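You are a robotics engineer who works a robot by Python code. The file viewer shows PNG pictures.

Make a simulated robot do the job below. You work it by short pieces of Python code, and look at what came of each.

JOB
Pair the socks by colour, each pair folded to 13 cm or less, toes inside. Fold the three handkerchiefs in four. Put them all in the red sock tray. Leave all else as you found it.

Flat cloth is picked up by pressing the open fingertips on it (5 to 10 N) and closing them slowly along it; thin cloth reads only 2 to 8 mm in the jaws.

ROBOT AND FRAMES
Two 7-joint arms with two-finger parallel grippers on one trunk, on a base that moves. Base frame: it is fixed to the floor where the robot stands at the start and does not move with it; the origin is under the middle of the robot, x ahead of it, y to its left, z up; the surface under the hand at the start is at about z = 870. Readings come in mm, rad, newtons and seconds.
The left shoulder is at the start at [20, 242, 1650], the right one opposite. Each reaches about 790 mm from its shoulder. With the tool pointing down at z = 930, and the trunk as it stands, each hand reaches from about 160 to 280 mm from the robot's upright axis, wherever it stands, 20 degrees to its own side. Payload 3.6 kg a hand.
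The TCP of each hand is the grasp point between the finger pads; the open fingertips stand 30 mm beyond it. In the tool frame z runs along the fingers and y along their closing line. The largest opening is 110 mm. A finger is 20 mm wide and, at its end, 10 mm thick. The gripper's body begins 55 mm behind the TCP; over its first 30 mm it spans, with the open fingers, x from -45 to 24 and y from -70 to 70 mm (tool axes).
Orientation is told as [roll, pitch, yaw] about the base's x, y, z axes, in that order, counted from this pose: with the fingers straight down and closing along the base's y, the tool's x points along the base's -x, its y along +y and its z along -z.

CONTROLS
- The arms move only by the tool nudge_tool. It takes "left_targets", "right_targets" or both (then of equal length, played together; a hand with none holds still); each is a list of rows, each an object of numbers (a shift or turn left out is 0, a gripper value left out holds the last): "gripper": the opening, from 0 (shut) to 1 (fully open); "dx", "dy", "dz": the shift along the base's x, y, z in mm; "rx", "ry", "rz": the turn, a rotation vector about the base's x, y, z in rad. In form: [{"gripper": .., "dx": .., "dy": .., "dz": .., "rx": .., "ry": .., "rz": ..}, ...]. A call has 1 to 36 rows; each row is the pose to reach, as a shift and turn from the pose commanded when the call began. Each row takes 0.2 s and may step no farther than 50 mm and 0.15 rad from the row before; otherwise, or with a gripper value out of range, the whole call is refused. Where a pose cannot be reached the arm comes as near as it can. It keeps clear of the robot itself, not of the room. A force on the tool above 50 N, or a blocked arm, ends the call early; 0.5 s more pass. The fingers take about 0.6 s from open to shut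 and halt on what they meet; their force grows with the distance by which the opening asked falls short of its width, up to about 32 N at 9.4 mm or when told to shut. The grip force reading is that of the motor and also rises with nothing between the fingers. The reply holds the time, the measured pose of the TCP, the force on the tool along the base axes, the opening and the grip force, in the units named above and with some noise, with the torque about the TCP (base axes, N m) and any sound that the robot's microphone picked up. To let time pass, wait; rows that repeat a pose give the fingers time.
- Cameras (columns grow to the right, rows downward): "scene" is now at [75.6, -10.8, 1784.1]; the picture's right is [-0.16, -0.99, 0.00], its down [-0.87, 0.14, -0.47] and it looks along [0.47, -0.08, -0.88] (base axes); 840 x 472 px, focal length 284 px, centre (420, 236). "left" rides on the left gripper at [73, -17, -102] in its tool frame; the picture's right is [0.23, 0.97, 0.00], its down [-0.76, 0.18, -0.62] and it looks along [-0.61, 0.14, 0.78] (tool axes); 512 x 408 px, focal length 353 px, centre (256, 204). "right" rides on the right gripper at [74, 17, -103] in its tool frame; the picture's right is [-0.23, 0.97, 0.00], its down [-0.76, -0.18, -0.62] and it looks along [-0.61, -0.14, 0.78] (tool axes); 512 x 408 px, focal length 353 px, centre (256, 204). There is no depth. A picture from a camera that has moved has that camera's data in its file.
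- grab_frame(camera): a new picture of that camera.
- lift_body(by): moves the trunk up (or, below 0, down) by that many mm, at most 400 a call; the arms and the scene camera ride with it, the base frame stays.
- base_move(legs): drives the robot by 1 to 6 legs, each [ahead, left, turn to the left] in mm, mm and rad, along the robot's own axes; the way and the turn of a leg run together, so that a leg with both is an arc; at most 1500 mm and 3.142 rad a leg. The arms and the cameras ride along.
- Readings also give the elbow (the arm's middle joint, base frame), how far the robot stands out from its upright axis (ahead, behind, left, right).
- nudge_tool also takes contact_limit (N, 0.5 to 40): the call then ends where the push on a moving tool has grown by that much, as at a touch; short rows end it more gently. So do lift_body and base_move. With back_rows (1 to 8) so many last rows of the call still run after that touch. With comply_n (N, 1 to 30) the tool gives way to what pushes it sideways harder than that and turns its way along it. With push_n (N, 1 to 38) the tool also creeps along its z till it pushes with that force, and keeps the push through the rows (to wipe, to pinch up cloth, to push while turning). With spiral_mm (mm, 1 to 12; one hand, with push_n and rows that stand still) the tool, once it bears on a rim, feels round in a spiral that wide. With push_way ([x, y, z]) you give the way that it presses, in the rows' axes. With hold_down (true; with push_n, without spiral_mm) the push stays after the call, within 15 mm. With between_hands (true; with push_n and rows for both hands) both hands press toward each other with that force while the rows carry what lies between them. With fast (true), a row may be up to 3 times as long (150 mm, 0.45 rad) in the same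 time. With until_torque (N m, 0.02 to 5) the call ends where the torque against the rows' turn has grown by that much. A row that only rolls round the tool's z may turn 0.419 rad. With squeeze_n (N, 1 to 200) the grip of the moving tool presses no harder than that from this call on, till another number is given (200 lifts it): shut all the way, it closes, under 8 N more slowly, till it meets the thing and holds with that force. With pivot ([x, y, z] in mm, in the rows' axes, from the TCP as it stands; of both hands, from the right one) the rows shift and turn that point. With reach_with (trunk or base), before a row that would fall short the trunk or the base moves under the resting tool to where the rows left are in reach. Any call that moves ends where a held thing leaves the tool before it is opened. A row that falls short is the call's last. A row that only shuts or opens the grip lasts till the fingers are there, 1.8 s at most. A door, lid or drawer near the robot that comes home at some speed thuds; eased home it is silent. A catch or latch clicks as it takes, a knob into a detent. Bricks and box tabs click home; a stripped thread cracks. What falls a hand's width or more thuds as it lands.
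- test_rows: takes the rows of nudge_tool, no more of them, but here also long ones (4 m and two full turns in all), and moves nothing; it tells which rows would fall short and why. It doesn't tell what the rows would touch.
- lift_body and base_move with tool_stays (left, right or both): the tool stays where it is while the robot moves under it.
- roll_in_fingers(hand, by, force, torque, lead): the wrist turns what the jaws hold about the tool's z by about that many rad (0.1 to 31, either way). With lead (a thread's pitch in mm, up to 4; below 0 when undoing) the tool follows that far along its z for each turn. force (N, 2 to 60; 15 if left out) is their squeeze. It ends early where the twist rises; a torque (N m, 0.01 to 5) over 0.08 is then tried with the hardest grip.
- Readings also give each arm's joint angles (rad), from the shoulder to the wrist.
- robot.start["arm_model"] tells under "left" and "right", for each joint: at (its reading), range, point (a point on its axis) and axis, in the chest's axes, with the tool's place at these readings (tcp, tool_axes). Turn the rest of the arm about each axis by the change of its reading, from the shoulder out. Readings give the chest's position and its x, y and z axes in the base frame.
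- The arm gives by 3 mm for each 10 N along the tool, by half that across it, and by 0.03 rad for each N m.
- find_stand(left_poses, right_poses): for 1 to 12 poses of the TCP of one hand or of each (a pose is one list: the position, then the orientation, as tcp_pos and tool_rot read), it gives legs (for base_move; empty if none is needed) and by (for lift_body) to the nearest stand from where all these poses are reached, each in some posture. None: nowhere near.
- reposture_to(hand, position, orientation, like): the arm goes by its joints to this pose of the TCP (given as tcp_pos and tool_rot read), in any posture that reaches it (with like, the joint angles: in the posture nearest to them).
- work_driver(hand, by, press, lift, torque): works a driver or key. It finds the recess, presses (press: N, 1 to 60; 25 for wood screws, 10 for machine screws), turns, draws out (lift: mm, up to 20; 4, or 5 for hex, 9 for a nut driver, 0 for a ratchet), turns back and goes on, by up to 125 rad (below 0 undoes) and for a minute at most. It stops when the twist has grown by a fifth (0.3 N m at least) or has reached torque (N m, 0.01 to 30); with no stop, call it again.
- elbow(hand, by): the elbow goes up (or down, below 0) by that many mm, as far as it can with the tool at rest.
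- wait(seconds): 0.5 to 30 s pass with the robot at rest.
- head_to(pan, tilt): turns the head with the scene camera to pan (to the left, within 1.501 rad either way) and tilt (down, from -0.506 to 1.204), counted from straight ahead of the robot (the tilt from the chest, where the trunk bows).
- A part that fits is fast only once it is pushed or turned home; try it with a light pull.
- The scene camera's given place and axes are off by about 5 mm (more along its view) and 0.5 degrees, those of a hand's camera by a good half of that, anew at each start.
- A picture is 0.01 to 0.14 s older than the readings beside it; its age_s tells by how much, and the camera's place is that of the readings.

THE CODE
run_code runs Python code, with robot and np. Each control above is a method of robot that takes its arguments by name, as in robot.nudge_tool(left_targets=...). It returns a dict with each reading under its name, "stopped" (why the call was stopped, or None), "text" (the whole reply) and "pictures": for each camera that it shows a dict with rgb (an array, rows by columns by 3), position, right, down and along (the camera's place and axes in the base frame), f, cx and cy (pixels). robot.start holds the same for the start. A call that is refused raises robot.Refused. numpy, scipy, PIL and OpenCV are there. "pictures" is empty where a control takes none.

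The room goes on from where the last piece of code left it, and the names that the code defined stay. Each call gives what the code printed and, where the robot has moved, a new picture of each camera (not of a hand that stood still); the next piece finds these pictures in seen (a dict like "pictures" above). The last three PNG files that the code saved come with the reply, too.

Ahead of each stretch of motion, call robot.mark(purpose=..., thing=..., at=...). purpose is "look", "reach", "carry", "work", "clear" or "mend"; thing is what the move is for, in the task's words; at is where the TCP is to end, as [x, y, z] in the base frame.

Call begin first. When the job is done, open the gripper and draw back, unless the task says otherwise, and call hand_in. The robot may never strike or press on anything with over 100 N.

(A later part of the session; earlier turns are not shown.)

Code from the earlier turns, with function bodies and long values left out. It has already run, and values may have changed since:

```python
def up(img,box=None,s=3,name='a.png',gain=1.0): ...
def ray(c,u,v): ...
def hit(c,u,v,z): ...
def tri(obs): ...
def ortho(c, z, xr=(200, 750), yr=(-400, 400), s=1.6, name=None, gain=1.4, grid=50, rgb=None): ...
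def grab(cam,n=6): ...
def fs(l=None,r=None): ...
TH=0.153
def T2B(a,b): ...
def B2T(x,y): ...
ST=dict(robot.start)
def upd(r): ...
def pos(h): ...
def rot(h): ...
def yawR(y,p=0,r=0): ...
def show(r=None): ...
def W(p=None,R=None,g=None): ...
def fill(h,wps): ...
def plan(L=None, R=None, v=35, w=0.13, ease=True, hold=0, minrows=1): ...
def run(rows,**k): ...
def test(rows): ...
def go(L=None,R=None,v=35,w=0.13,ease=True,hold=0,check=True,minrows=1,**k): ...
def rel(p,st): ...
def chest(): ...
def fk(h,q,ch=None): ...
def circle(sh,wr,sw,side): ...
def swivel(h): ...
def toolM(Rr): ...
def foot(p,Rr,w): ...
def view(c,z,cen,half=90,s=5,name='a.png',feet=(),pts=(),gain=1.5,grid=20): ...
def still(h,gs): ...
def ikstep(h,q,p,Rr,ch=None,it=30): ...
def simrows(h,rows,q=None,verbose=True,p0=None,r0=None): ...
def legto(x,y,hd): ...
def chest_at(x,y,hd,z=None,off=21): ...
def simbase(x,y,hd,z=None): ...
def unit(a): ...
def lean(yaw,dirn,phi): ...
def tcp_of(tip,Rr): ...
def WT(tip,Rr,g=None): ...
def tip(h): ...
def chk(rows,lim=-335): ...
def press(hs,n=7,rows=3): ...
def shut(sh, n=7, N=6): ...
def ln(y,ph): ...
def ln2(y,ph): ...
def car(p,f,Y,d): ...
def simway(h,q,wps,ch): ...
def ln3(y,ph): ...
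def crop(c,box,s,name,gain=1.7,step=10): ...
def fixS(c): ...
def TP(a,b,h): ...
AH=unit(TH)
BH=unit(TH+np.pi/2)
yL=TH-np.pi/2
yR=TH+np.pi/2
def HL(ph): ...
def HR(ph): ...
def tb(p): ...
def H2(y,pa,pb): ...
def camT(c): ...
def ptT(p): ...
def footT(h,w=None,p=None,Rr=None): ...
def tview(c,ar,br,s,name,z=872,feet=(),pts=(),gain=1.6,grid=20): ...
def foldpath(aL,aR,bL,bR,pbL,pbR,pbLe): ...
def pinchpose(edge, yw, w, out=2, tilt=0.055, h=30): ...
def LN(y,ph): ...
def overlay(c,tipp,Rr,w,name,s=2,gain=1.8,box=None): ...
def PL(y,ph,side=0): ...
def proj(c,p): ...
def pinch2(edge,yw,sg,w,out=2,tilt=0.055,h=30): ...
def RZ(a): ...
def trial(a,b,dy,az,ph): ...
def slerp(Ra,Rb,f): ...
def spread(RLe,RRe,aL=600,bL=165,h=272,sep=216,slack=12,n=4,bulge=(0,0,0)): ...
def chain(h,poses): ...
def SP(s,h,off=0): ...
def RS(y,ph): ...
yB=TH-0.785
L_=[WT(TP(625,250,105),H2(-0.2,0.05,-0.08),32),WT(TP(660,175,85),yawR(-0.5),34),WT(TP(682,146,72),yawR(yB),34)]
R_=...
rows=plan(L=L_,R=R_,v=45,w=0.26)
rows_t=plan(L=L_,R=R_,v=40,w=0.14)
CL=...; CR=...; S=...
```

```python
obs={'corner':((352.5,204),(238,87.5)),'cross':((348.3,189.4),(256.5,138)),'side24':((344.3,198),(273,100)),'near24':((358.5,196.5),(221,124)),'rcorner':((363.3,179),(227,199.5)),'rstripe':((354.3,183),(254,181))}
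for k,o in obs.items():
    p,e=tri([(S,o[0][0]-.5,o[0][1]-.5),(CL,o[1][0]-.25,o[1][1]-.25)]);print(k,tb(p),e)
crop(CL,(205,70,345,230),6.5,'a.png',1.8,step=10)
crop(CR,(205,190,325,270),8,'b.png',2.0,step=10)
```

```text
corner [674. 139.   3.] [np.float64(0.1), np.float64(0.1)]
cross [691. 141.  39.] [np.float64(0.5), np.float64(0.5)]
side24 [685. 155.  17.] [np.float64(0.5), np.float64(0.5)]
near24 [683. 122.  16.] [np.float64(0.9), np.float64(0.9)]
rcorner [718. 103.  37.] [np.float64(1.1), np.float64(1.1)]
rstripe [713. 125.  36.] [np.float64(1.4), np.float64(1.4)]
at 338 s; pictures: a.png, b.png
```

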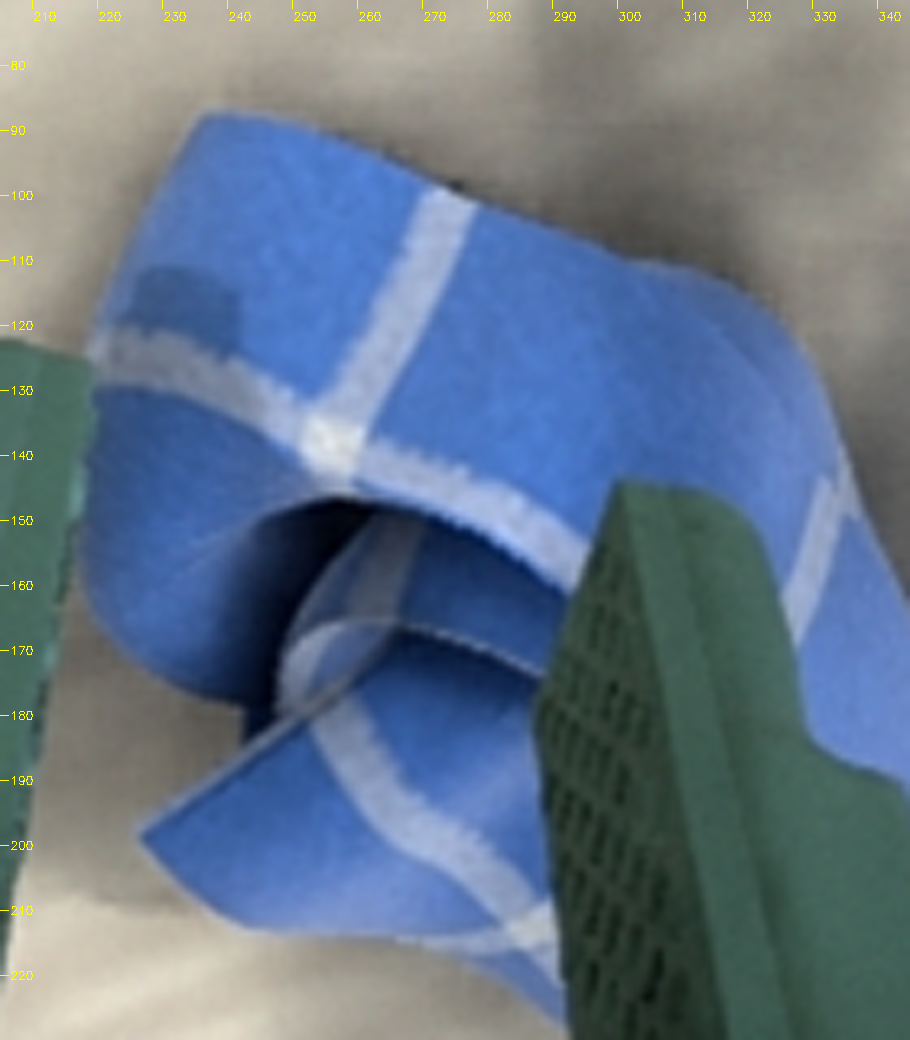

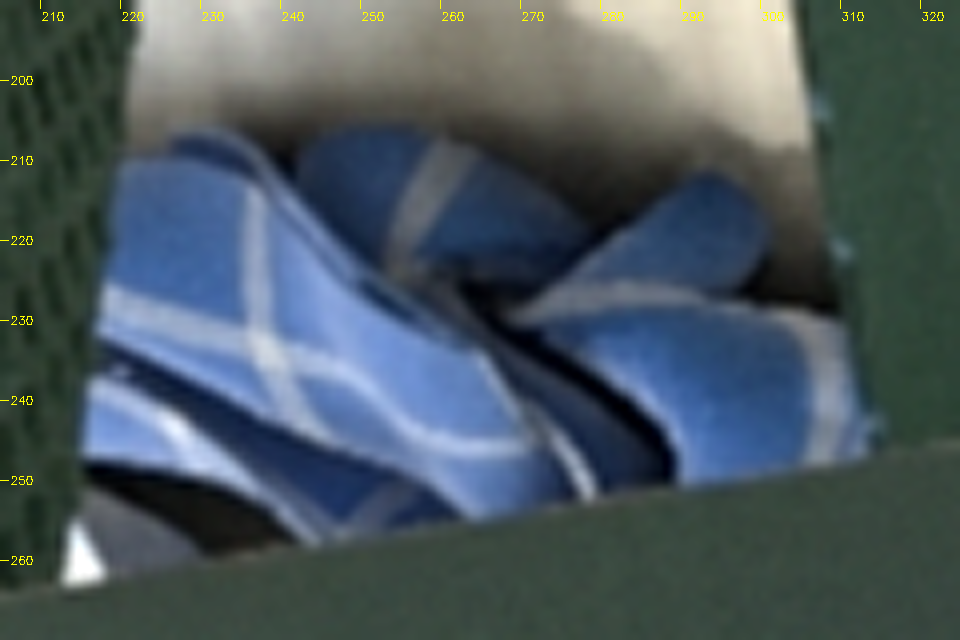

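```python
az=0.3
def SC(az,ph,side=1):   # scoop: fingers point along azimuth az (table frame), ph from vertical; side=1 camera on the right
    return lean(TH+az+side*np.pi/2,-unit(TH+az),ph)
Rb=SC(az,0.85);Mb=toolM(Rb);zb=Mb[:,2]
cb=TP(718,103,37)
tg=cb+zb*17-Mb[:,0]*7;print(tb(tg))
L_=[WT(TP(650,200,95),yawR(-0.8),32),WT(TP(600,265,105),H2(-1.1,0.1,-0.15),30)]
R_=[WT(TP(662,20,105),SC(0.2,0.62),28),WT(tg-zb*52,Rb,24)]
rows=plan(L=L_,R=R_,v=35);print(len(rows['left_targets']))
if chk(rows):
    robot.mark(purpose='reach',thing='blue handkerchief',at=[float(x) for x in tcp_of(tg,Rb)])
    r=run(rows);show()
    S=fixS(grab('scene',4));CR=grab('right',4)
    overlay(CR,tg,Rb,22,'a.png',s=5,gain=1.9,box=(150,60,370,260))
```

```text
[728. 113.  26.]
6
right pred elbow end [ 428. -141. 1092.] min b -281 max err 0.0 q [ 0.77  0.12 -1.25  1.44  0.36 -1.27 -0.18]
t=340.3 stopped=None
left p=[548.6, 357.9, 1007.1] r=[0.052, -0.18, -1.096] F=[0.1, 0.2, 0.6] w=29.9 g=0.0 elb=[312.0, 571.0, 1252.9]
right p=[647.3, 196.4, 952.6] r=[-0.848, 0.0, 2.023] F=[-1.0, -0.2, -0.6] w=25.8 g=0.1 elb=[427.9, -140.9, 1092.0]
base [142.9, 70.9, 0.144] out [560.0, 300.0, 540.0, 320.0] chest [160.3, 73.6, 1321.9]
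at 340 s; pictures: scene, right, left, a.png
```

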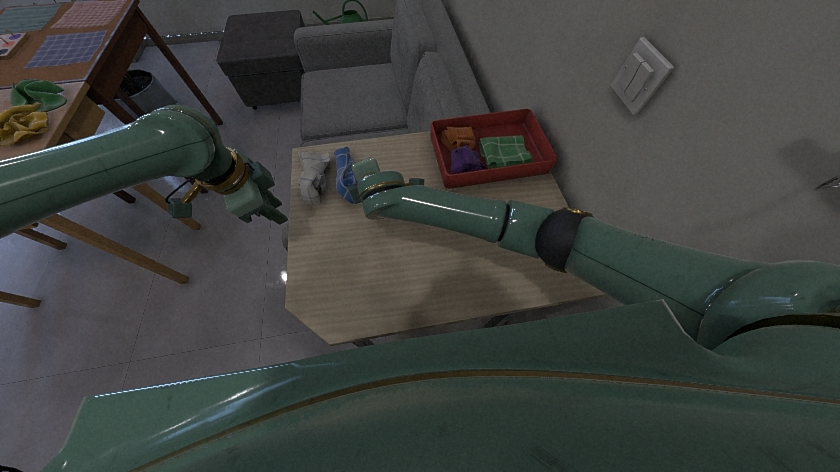

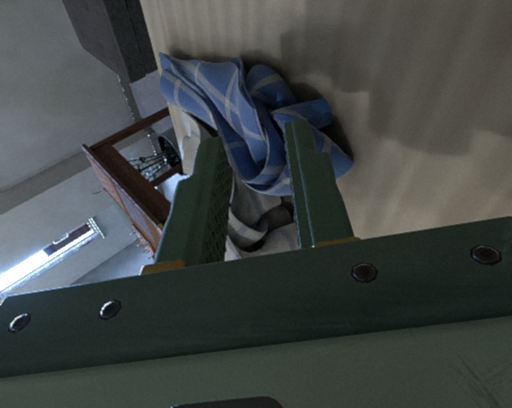

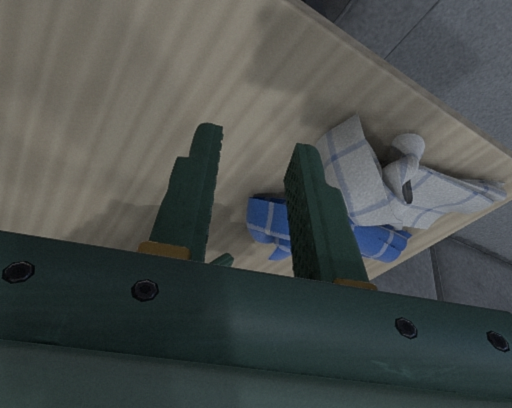

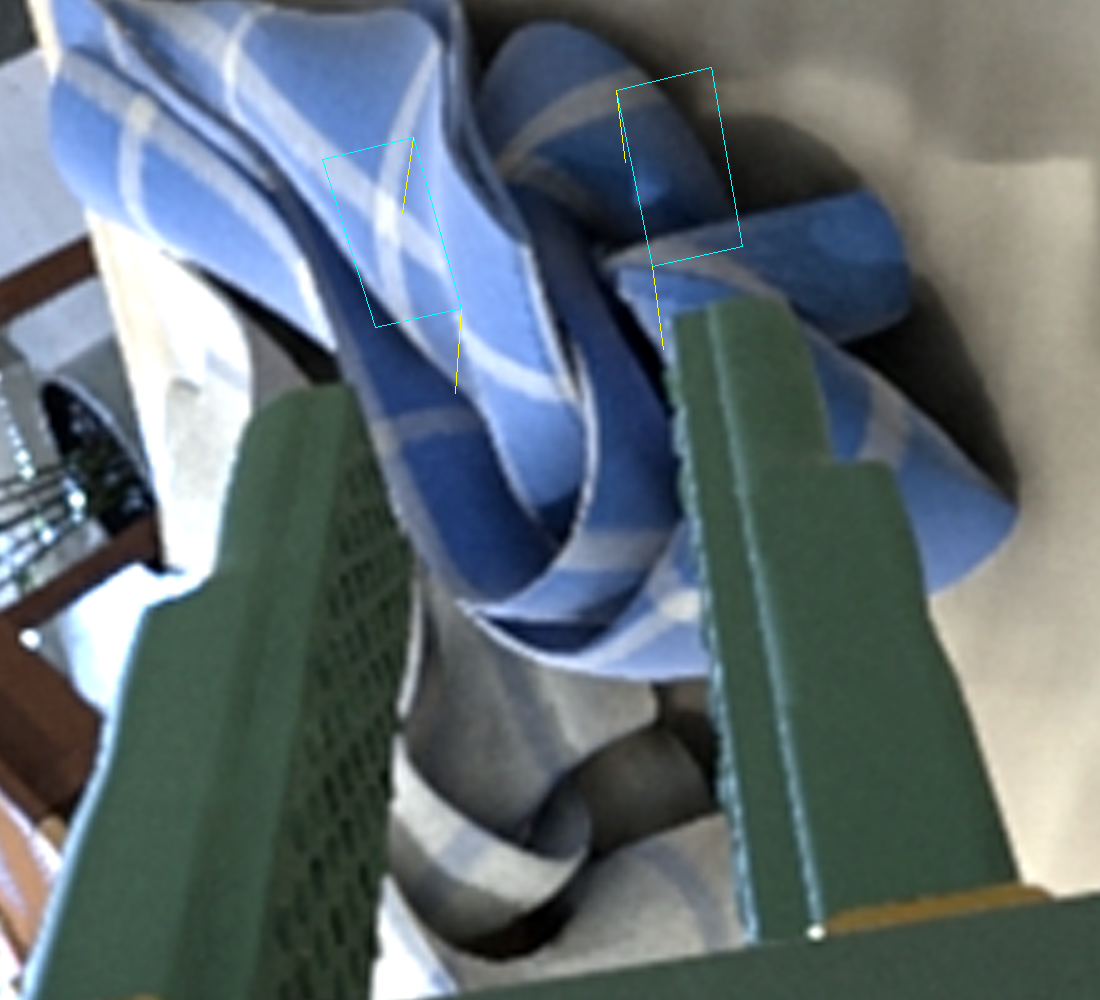

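```python
CR=grab('right',14)
crop(CR,(205,45,305,200),7,'a.png',2.4,step=10)
crop(CR,(150,40,260,130),9,'b.png',2.2,step=10)
print(proj(CR,cb),proj(CR,TP(713,125,36)))
```

```text
[253.54385952 100.50166584] [262.64694407 138.64892548]
at 340 s; pictures: a.png, b.png
```

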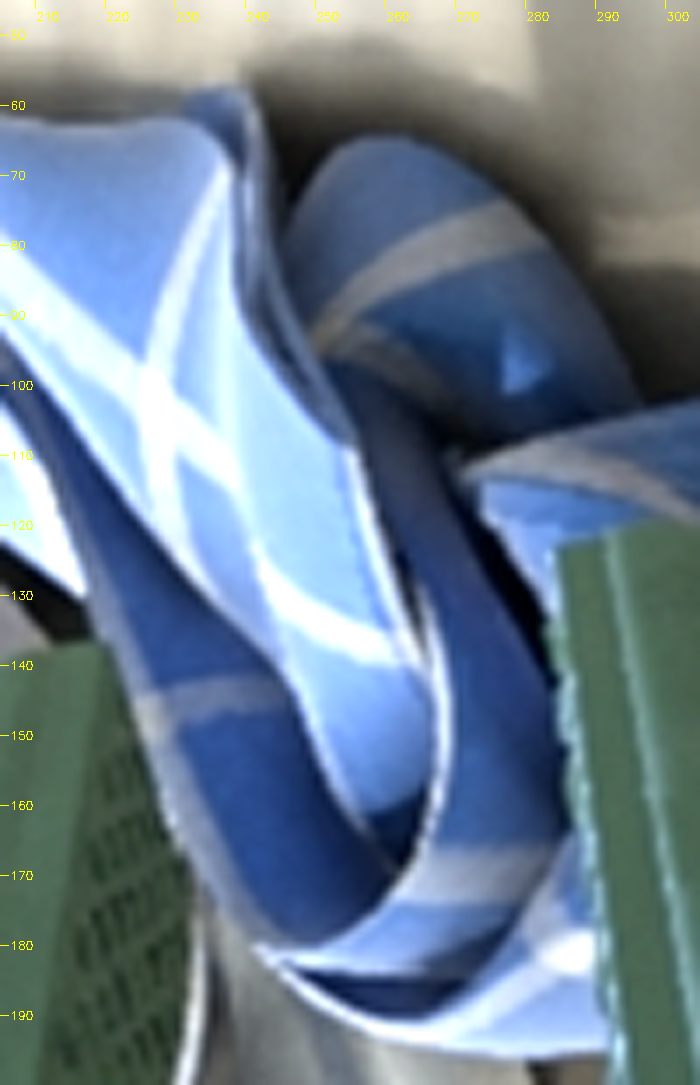

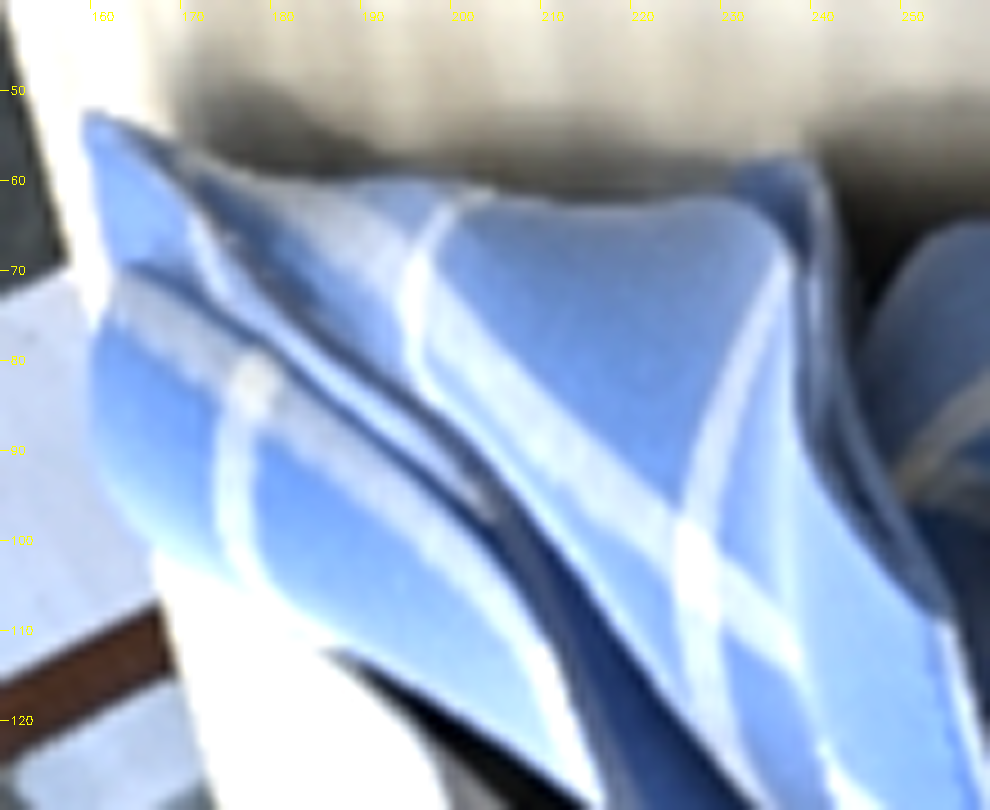

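```python
Rv=yawR(yL)
w=38
L_=[WT(TP(635,205,90),yawR(-1.3),34),WT(TP(686-w/2,141,58),Rv,w)]
R_=[WT(TP(655,15,100),SC(0.3,0.8),28),WT(TP(625,-25,115),SC(0.3,0.7),32)]
rows=plan(L=L_,R=R_,v=35);print(len(rows['left_targets']))
if chk(rows):
    robot.mark(purpose='reach',thing='blue handkerchief',at=[float(x) for x in tcp_of(TP(664,140,0),Rv)])
    r=run(rows)
    CL=grab('left',3);up(CL['rgb'],None,2,'a.png',1.5)
    L_=[WT(TP(686-w/2,141,42),Rv,w),WT(TP(693-w/2,141,29),Rv,w),WT(TP(688-w/2,140,15),Rv,w),WT(TP(683-w/2,140,6),Rv,w)]
    r=go(L=L_,v=[16,9,9,9],ease=False);show()
    S=fixS(grab('scene',3));CL=grab('left',3);up(CL['rgb'],None,2,'b.png',1.5)
    tview(CL,(620,740),(80,200),8,'c.png',z=875,gain=1.7,grid=10,feet=[footT('left')])
```

```text
7
right pred elbow end [ 417. -266. 1105.] min b -326 max err 0.0 q [ 0.71  0.52 -1.1   2.03  0.79 -1.65 -0.17]
t=344.3 stopped=None
left p=[635.4, 240.0, 908.4] r=[-0.004, -0.002, -1.419] F=[-0.3, 0.0, 1.1] w=38.0 g=0.4 elb=[417.9, 403.9, 1197.2]
right p=[604.2, 62.3, 1009.6] r=[-0.707, 0.0, 2.023] F=[-0.9, -0.1, -0.5] w=33.1 g=0.1 elb=[417.9, -267.0, 1105.0]
base [142.9, 71.0, 0.144] out [570.0, 300.0, 360.0, 450.0] chest [160.3, 73.7, 1321.3]
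at 344 s; pictures: scene, right, left, a.png, b.png, c.png
```

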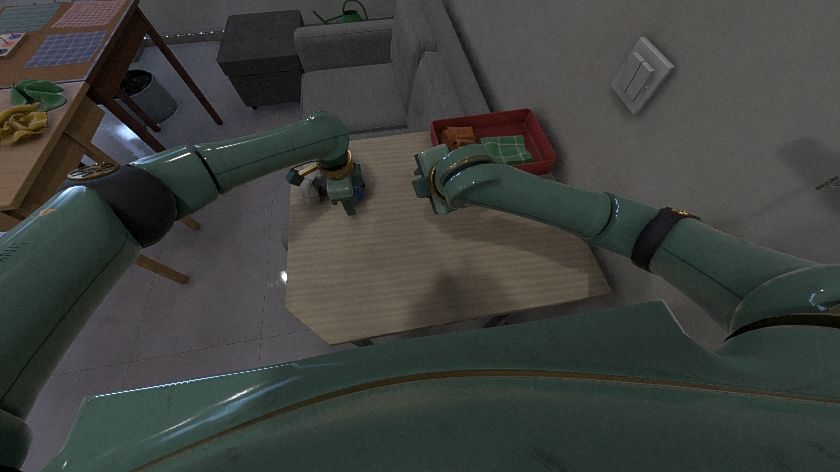

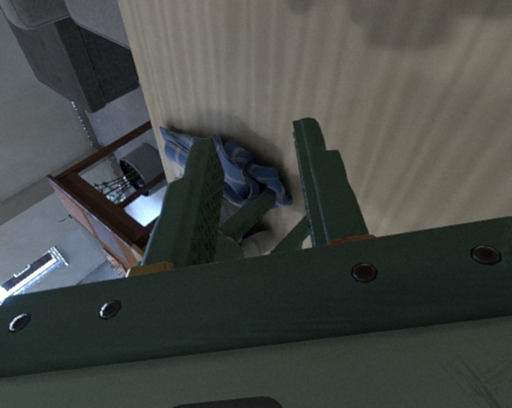

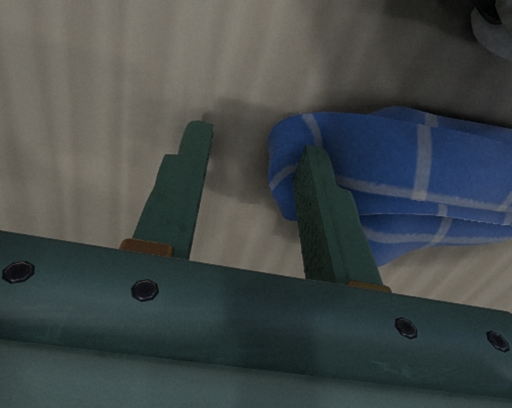

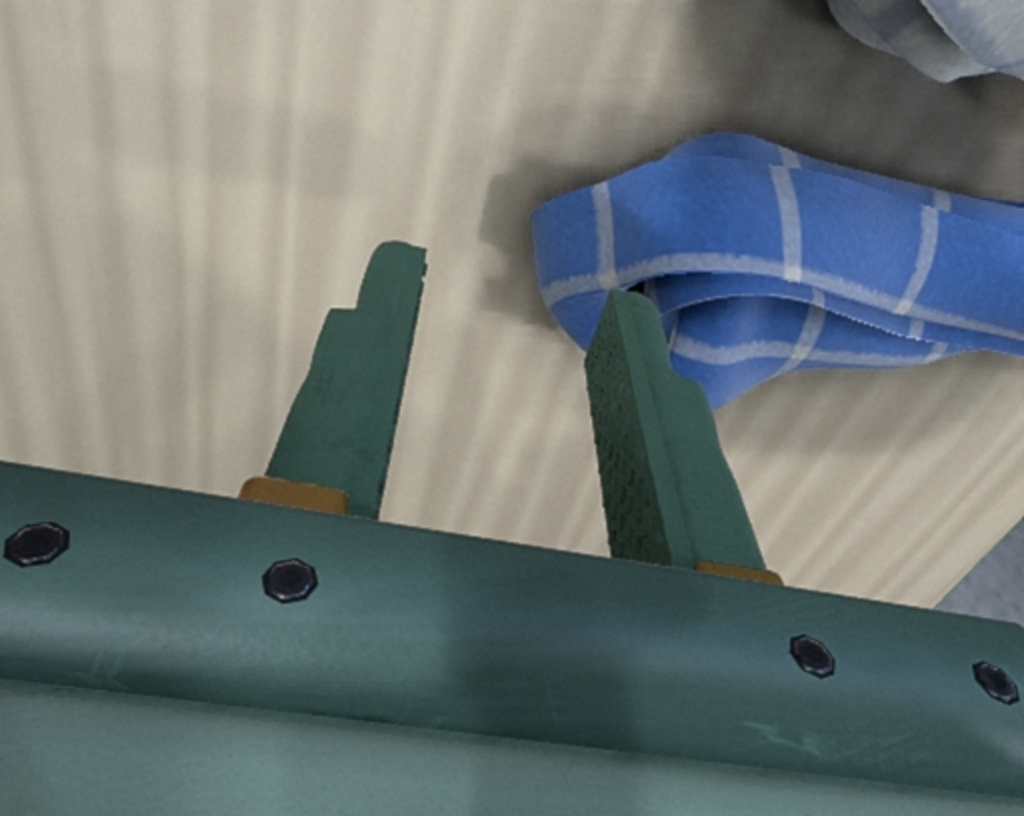

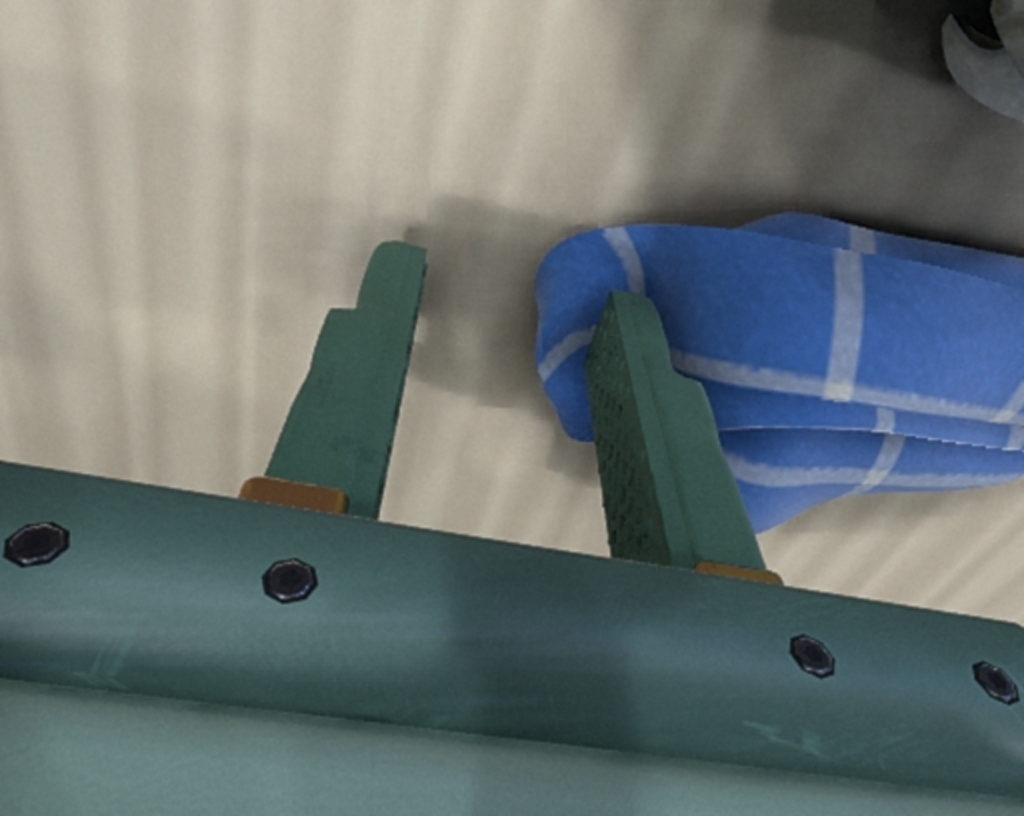

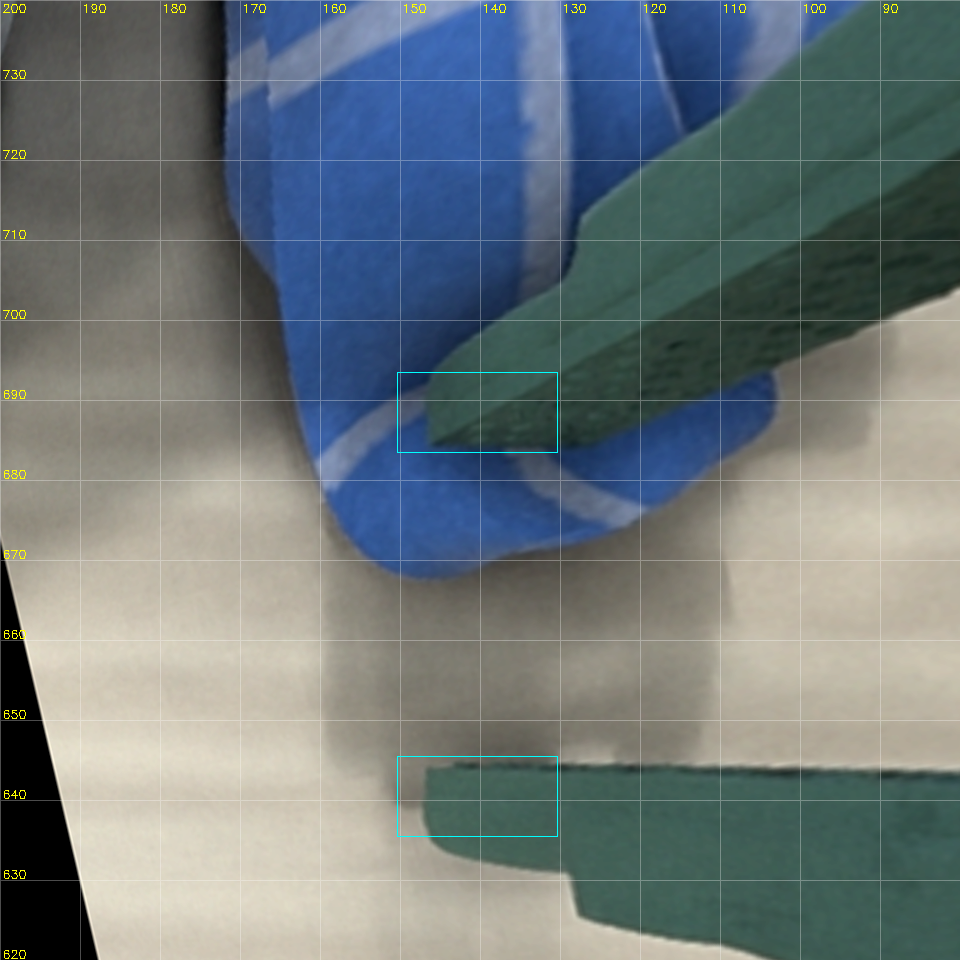

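```python
robot.mark(purpose='reach',thing='blue handkerchief',at=[float(x) for x in tcp_of(TP(680,140,0),Rv)])
press(['left'],n=7,rows=3)
r=shut({'left':AH*16},N=6)
CL=grab('left',2);crop(CL,(170,80,350,240),5.5,'a.png',1.9)
sft=-AH*1
r=run({'left_targets':[dict(dx=float(-AH[0]*k),dy=float(-AH[1]*k),dz=z_,gripper=0.0) for k,z_ in ((0,2),(1,6),(6,20),(18,45),(30,65))]},squeeze_n=200);show()
S=fixS(grab('scene',3));CL=grab('left',3);CR=grab('right',3);up(CL['rgb'],None,2,'b.png',1.5);crop(CR,(130,90,370,280),4.5,'c.png',2.0,step=20)
```

```text
press [([635.0, 239.6, 901.7], [-0.7, -0.9, 6.2])] 347.0
shut [([650.5, 242.4, 901.3], [-1.9, -0.2, 7.1], 0.0, 23.5)] 348.5
t=349.9 stopped=None
left p=[620.7, 238.2, 963.6] r=[0.004, -0.002, -1.421] F=[-0.4, -0.1, 0.2] w=0.0 g=23.2 elb=[418.0, 434.1, 1225.0]
right p=[604.0, 61.9, 1009.3] r=[-0.707, 0.0, 2.023] F=[-0.9, 0.0, -0.8] w=33.1 g=0.1 elb=[417.9, -267.0, 1105.0]
base [142.9, 71.0, 0.144] out [560.0, 300.0, 380.0, 450.0] chest [160.2, 73.8, 1321.3]
at 350 s; pictures: scene, left, a.png, b.png, c.png
```

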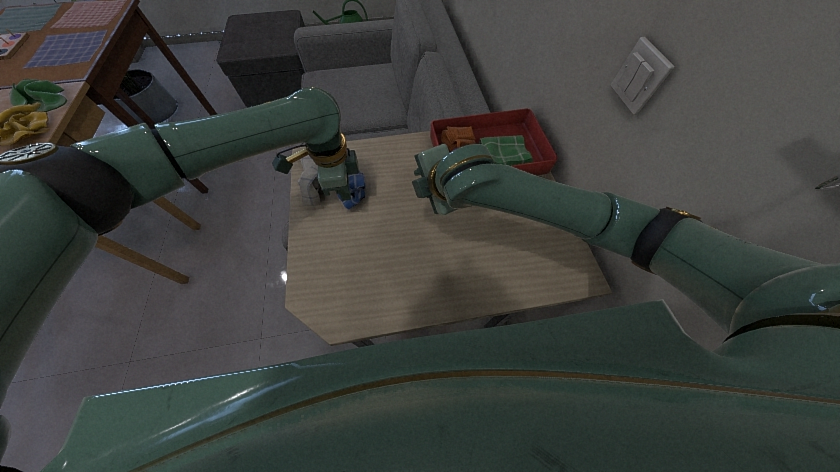

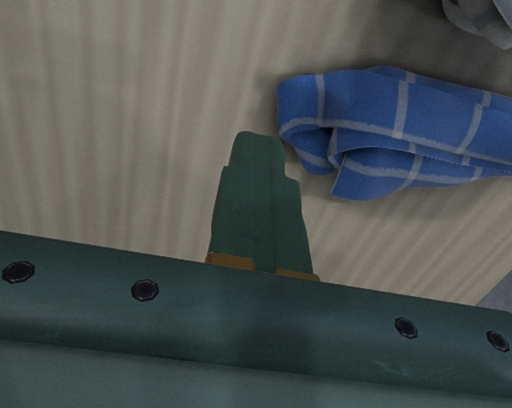

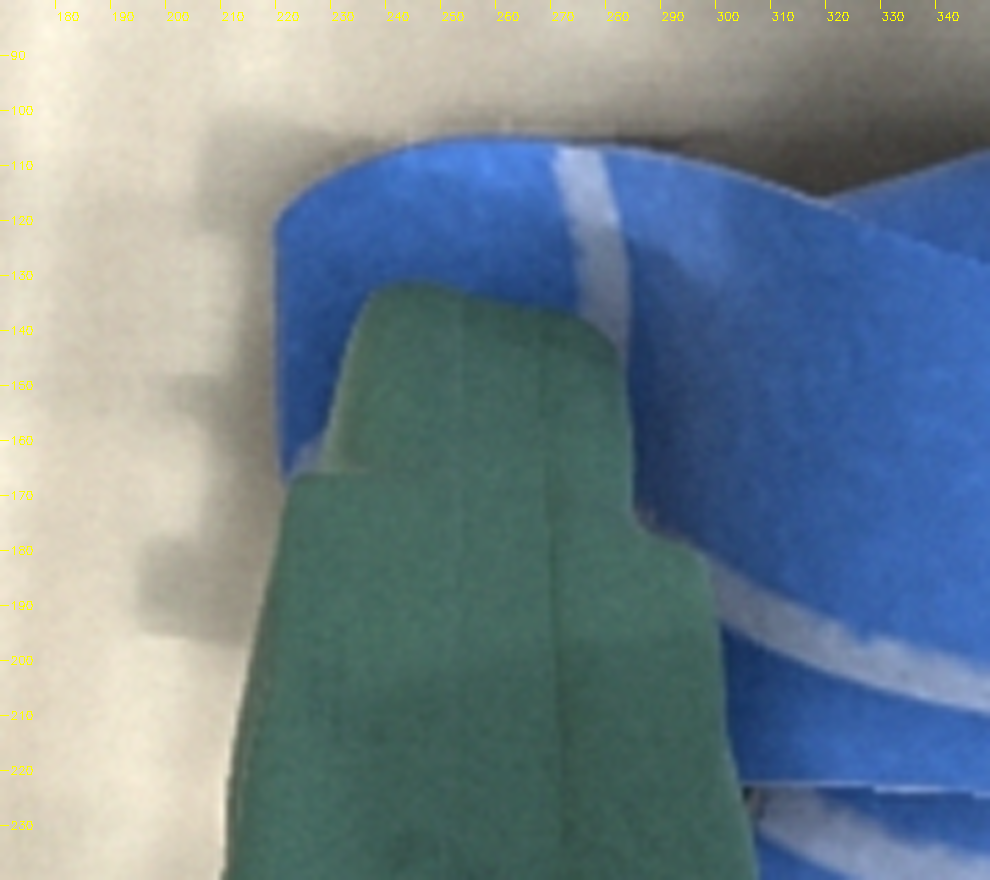

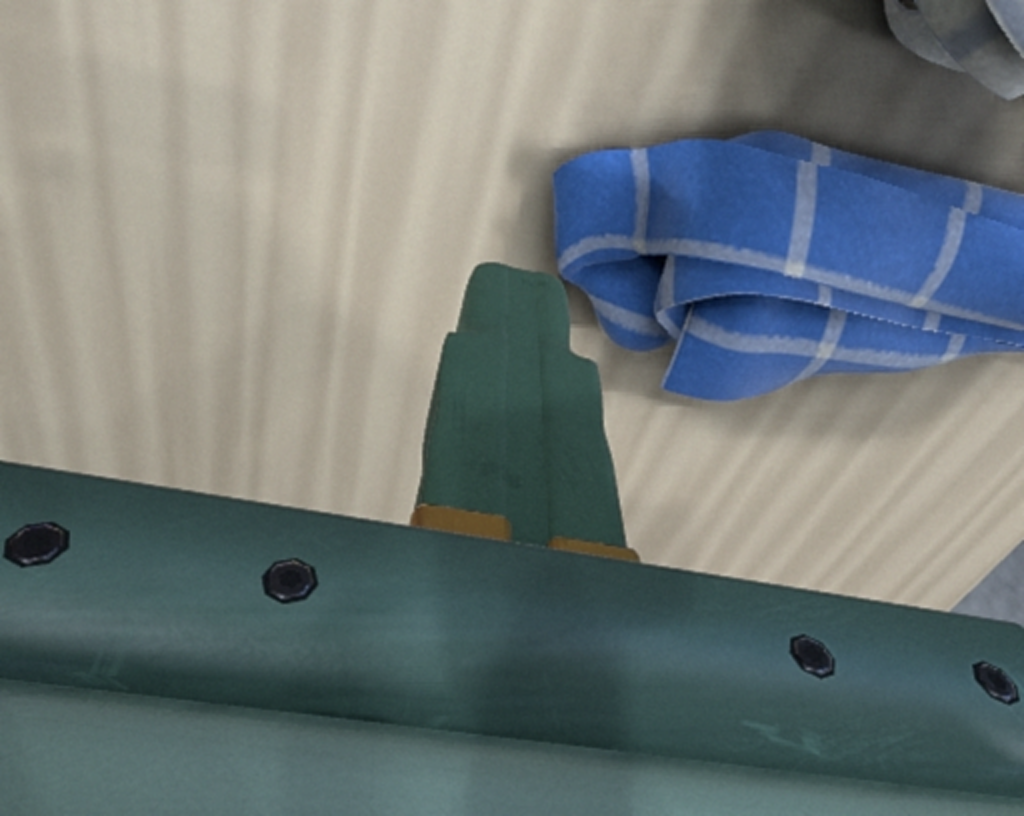

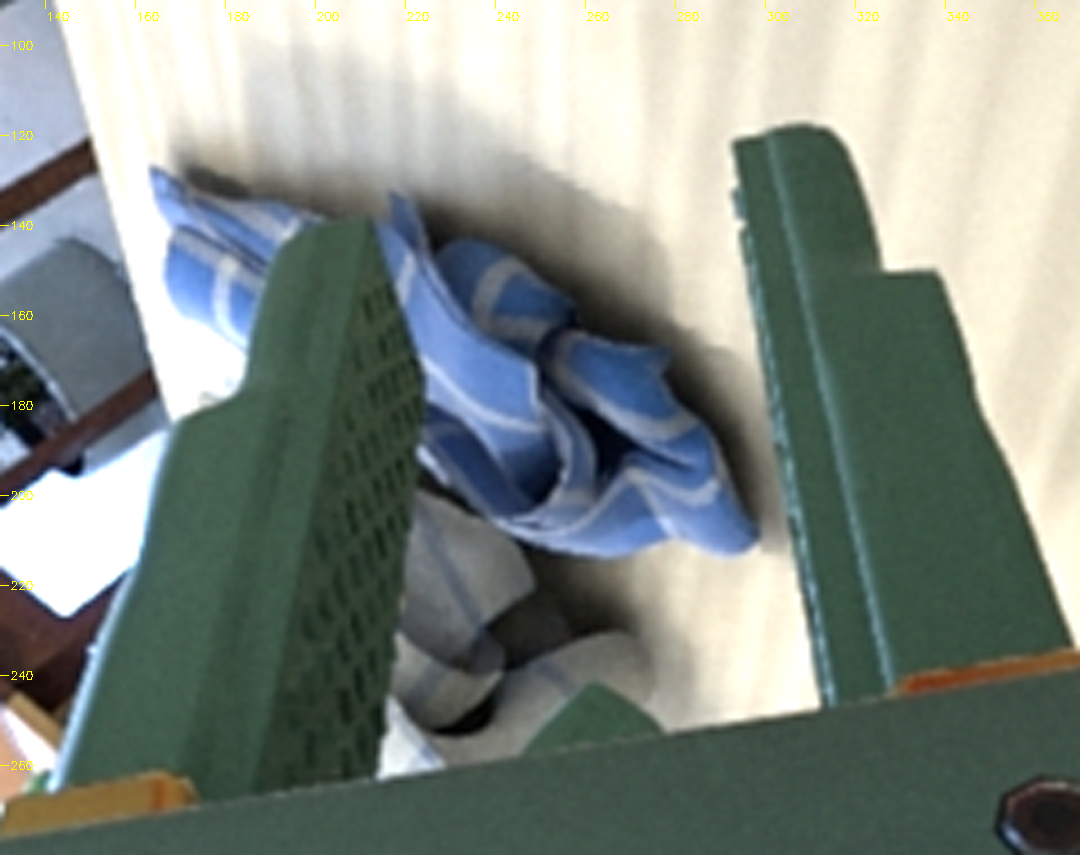

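```python
cb,e=tri([(CL,332,194),(CR,248.5,171)]);print(tb(cb),e)
Rb=SC(0.45,0.8);Mb=toolM(Rb);zb=Mb[:,2]
tg=cb+zb*15-Mb[:,0]*6;print(tb(tg))
L_=[WT(TP(610,200,95),PL(-1.2,0.3),20),WT(TP(570,235,110),PL(TH-0.9,0.7),34),WT(TP(560,240,112),PL(TH-0.9,0.95),34)]
R_=[WT(TP(645,5,108),SC(0.35,0.72),30),WT(tg-zb*62-BH*8,Rb,28),WT(tg-zb*36,Rb,26)]
rows=plan(L=L_,R=R_,v=35);print(len(rows['left_targets']))
if max(e)<3 and chk(rows):
    robot.mark(purpose='reach',thing='blue handkerchief',at=[float(x) for x in tcp_of(tg,Rb)])
    r=run(rows);show()
    CR=grab('right',4)
    overlay(CR,tg,Rb,26,'a.png',s=5,gain=1.9,box=(150,50,370,250))
```

```text
[704. 103.  28.] [np.float64(0.5), np.float64(0.5)]
[711. 113.  17.]
11
right pred elbow end [ 434. -154. 1096.] min b -324 max err 0.0 q [ 0.8   0.16 -1.27  1.42  0.47 -1.12 -0.39]
t=352.7 stopped=None
left p=[498.8, 338.2, 1002.0] r=[-0.009, -0.949, -0.74] F=[-0.2, 0.0, 0.5] w=32.9 g=0.0 elb=[181.9, 613.1, 1230.0]
right p=[646.2, 194.0, 935.8] r=[-0.792, 0.003, 2.17] F=[-1.1, 0.2, -1.4] w=27.1 g=0.0 elb=[432.8, -151.9, 1096.0]
base [142.9, 71.0, 0.144] out [560.0, 300.0, 600.0, 330.0] chest [160.1, 74.0, 1321.3]
at 353 s; pictures: scene, right, left, a.png
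```

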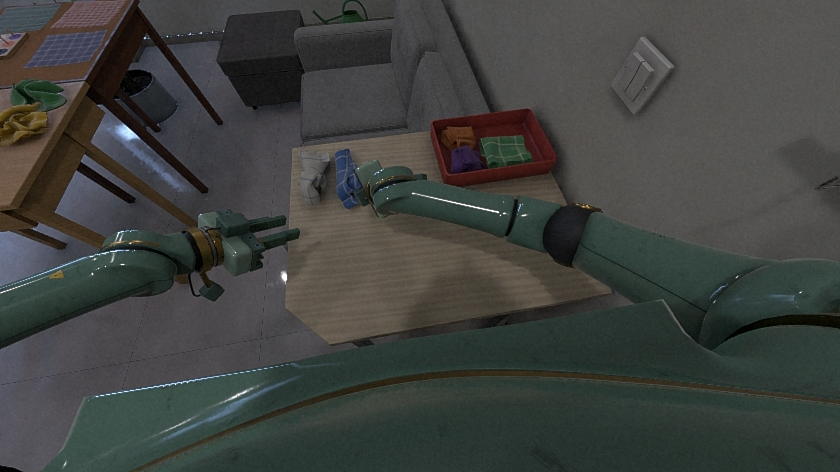

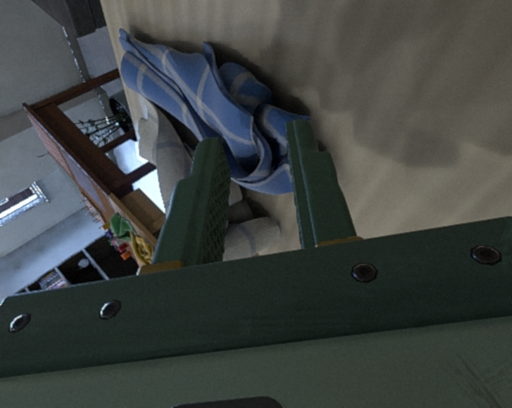

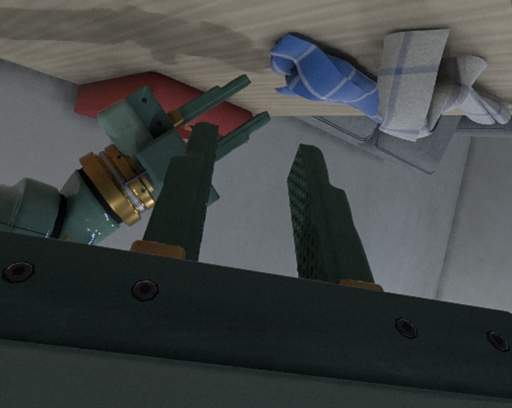

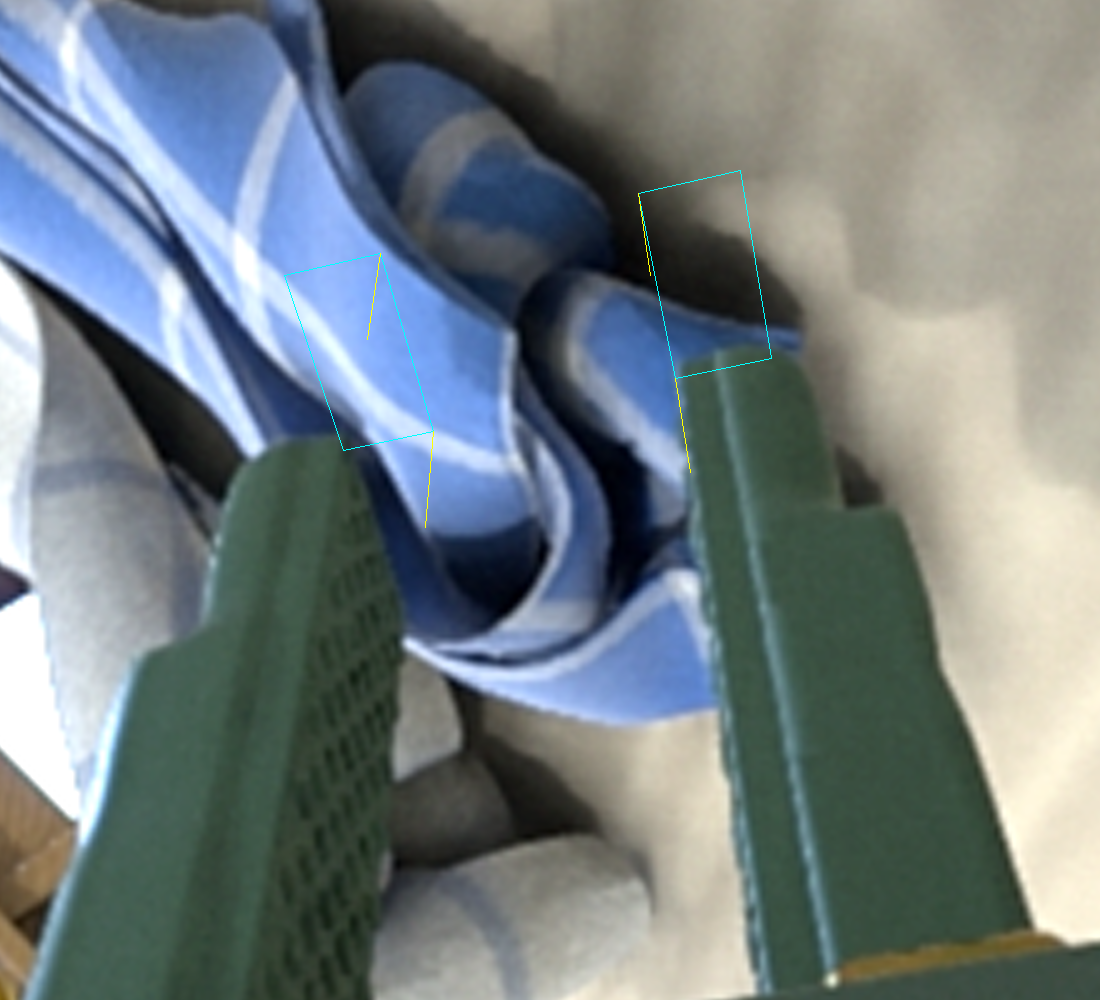

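```python
upv=Mb[:,1]*np.sign(Mb[2,1])
tg2=tg+upv*5+Mb[:,0]*2
R_=[WT(tg2-zb*20,Rb,18),WT(tg2,Rb,17),WT(tg2+zb*0.5,Rb,0)]
rows=plan(R=R_,v=[14,11,0.5],ease=False,hold=1)
if chk(rows):
    robot.mark(purpose='reach',thing='blue handkerchief',at=[float(x) for x in tcp_of(tg2,Rb)])
    r=run(rows);print(ST['right_gripper_width'],ST['right_grasp_force'])
    CR=grab('right',2);crop(CR,(150,50,370,250),4,'c.png',1.9,step=20)
R2_=[WT(TP(695,95,80),SC(0.4,0.75)),WT(TP(665,55,200),SC(0.2,0.45)),WT(TP(640,30,290),H2(yR,0.15,0.2)),WT(TP(636,26,305),H2(yR,0.12,0.22))]
rows=plan(R=R2_,v=[28,38,34,12]);print(len(rows['right_targets']))
if 1<ST['right_gripper_width']<12 and chk(rows):
    robot.mark(purpose='carry',thing='blue handkerchief',at=[float(x) for x in R2_[-1][0]])
    r=run(rows);show()
    S=fixS(grab('scene',1));S=fixS(grab('scene',1));CL=grab('left',1)
    crop(S,(320,70,470,250),5.5,'a.png',2.0,step=10);up(CL['rgb'][::-1,::-1],None,2,'b.png',1.6)
```

```text
right pred elbow end [ 438. -125. 1104.] min b -210 max err 0.0 q [ 0.83  0.08 -1.29  1.19  0.45 -0.96 -0.45]
2.8 31.7
12
right pred elbow end [ 516. -155. 1234.] min b -232 max err 0.0 q [ 1.28  0.19 -0.86  1.6   2.14 -2.51  0.57]
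t=357.7 stopped=None
left p=[499.2, 338.3, 1001.5] r=[-0.009, -0.948, -0.74] F=[-0.3, 0.1, 0.6] w=32.9 g=0.1 elb=[183.1, 613.0, 1230.0]
right p=[622.0, 116.1, 1206.7] r=[-0.122, -0.216, 1.726] F=[-0.9, -0.2, -0.8] w=2.8 g=31.9 elb=[520.1, -164.1, 1247.0]
base [142.9, 71.0, 0.144] out [530.0, 300.0, 600.0, 360.0] chest [160.2, 73.8, 1321.9]
at 358 s; pictures: scene, right, c.png, a.png, b.png
```

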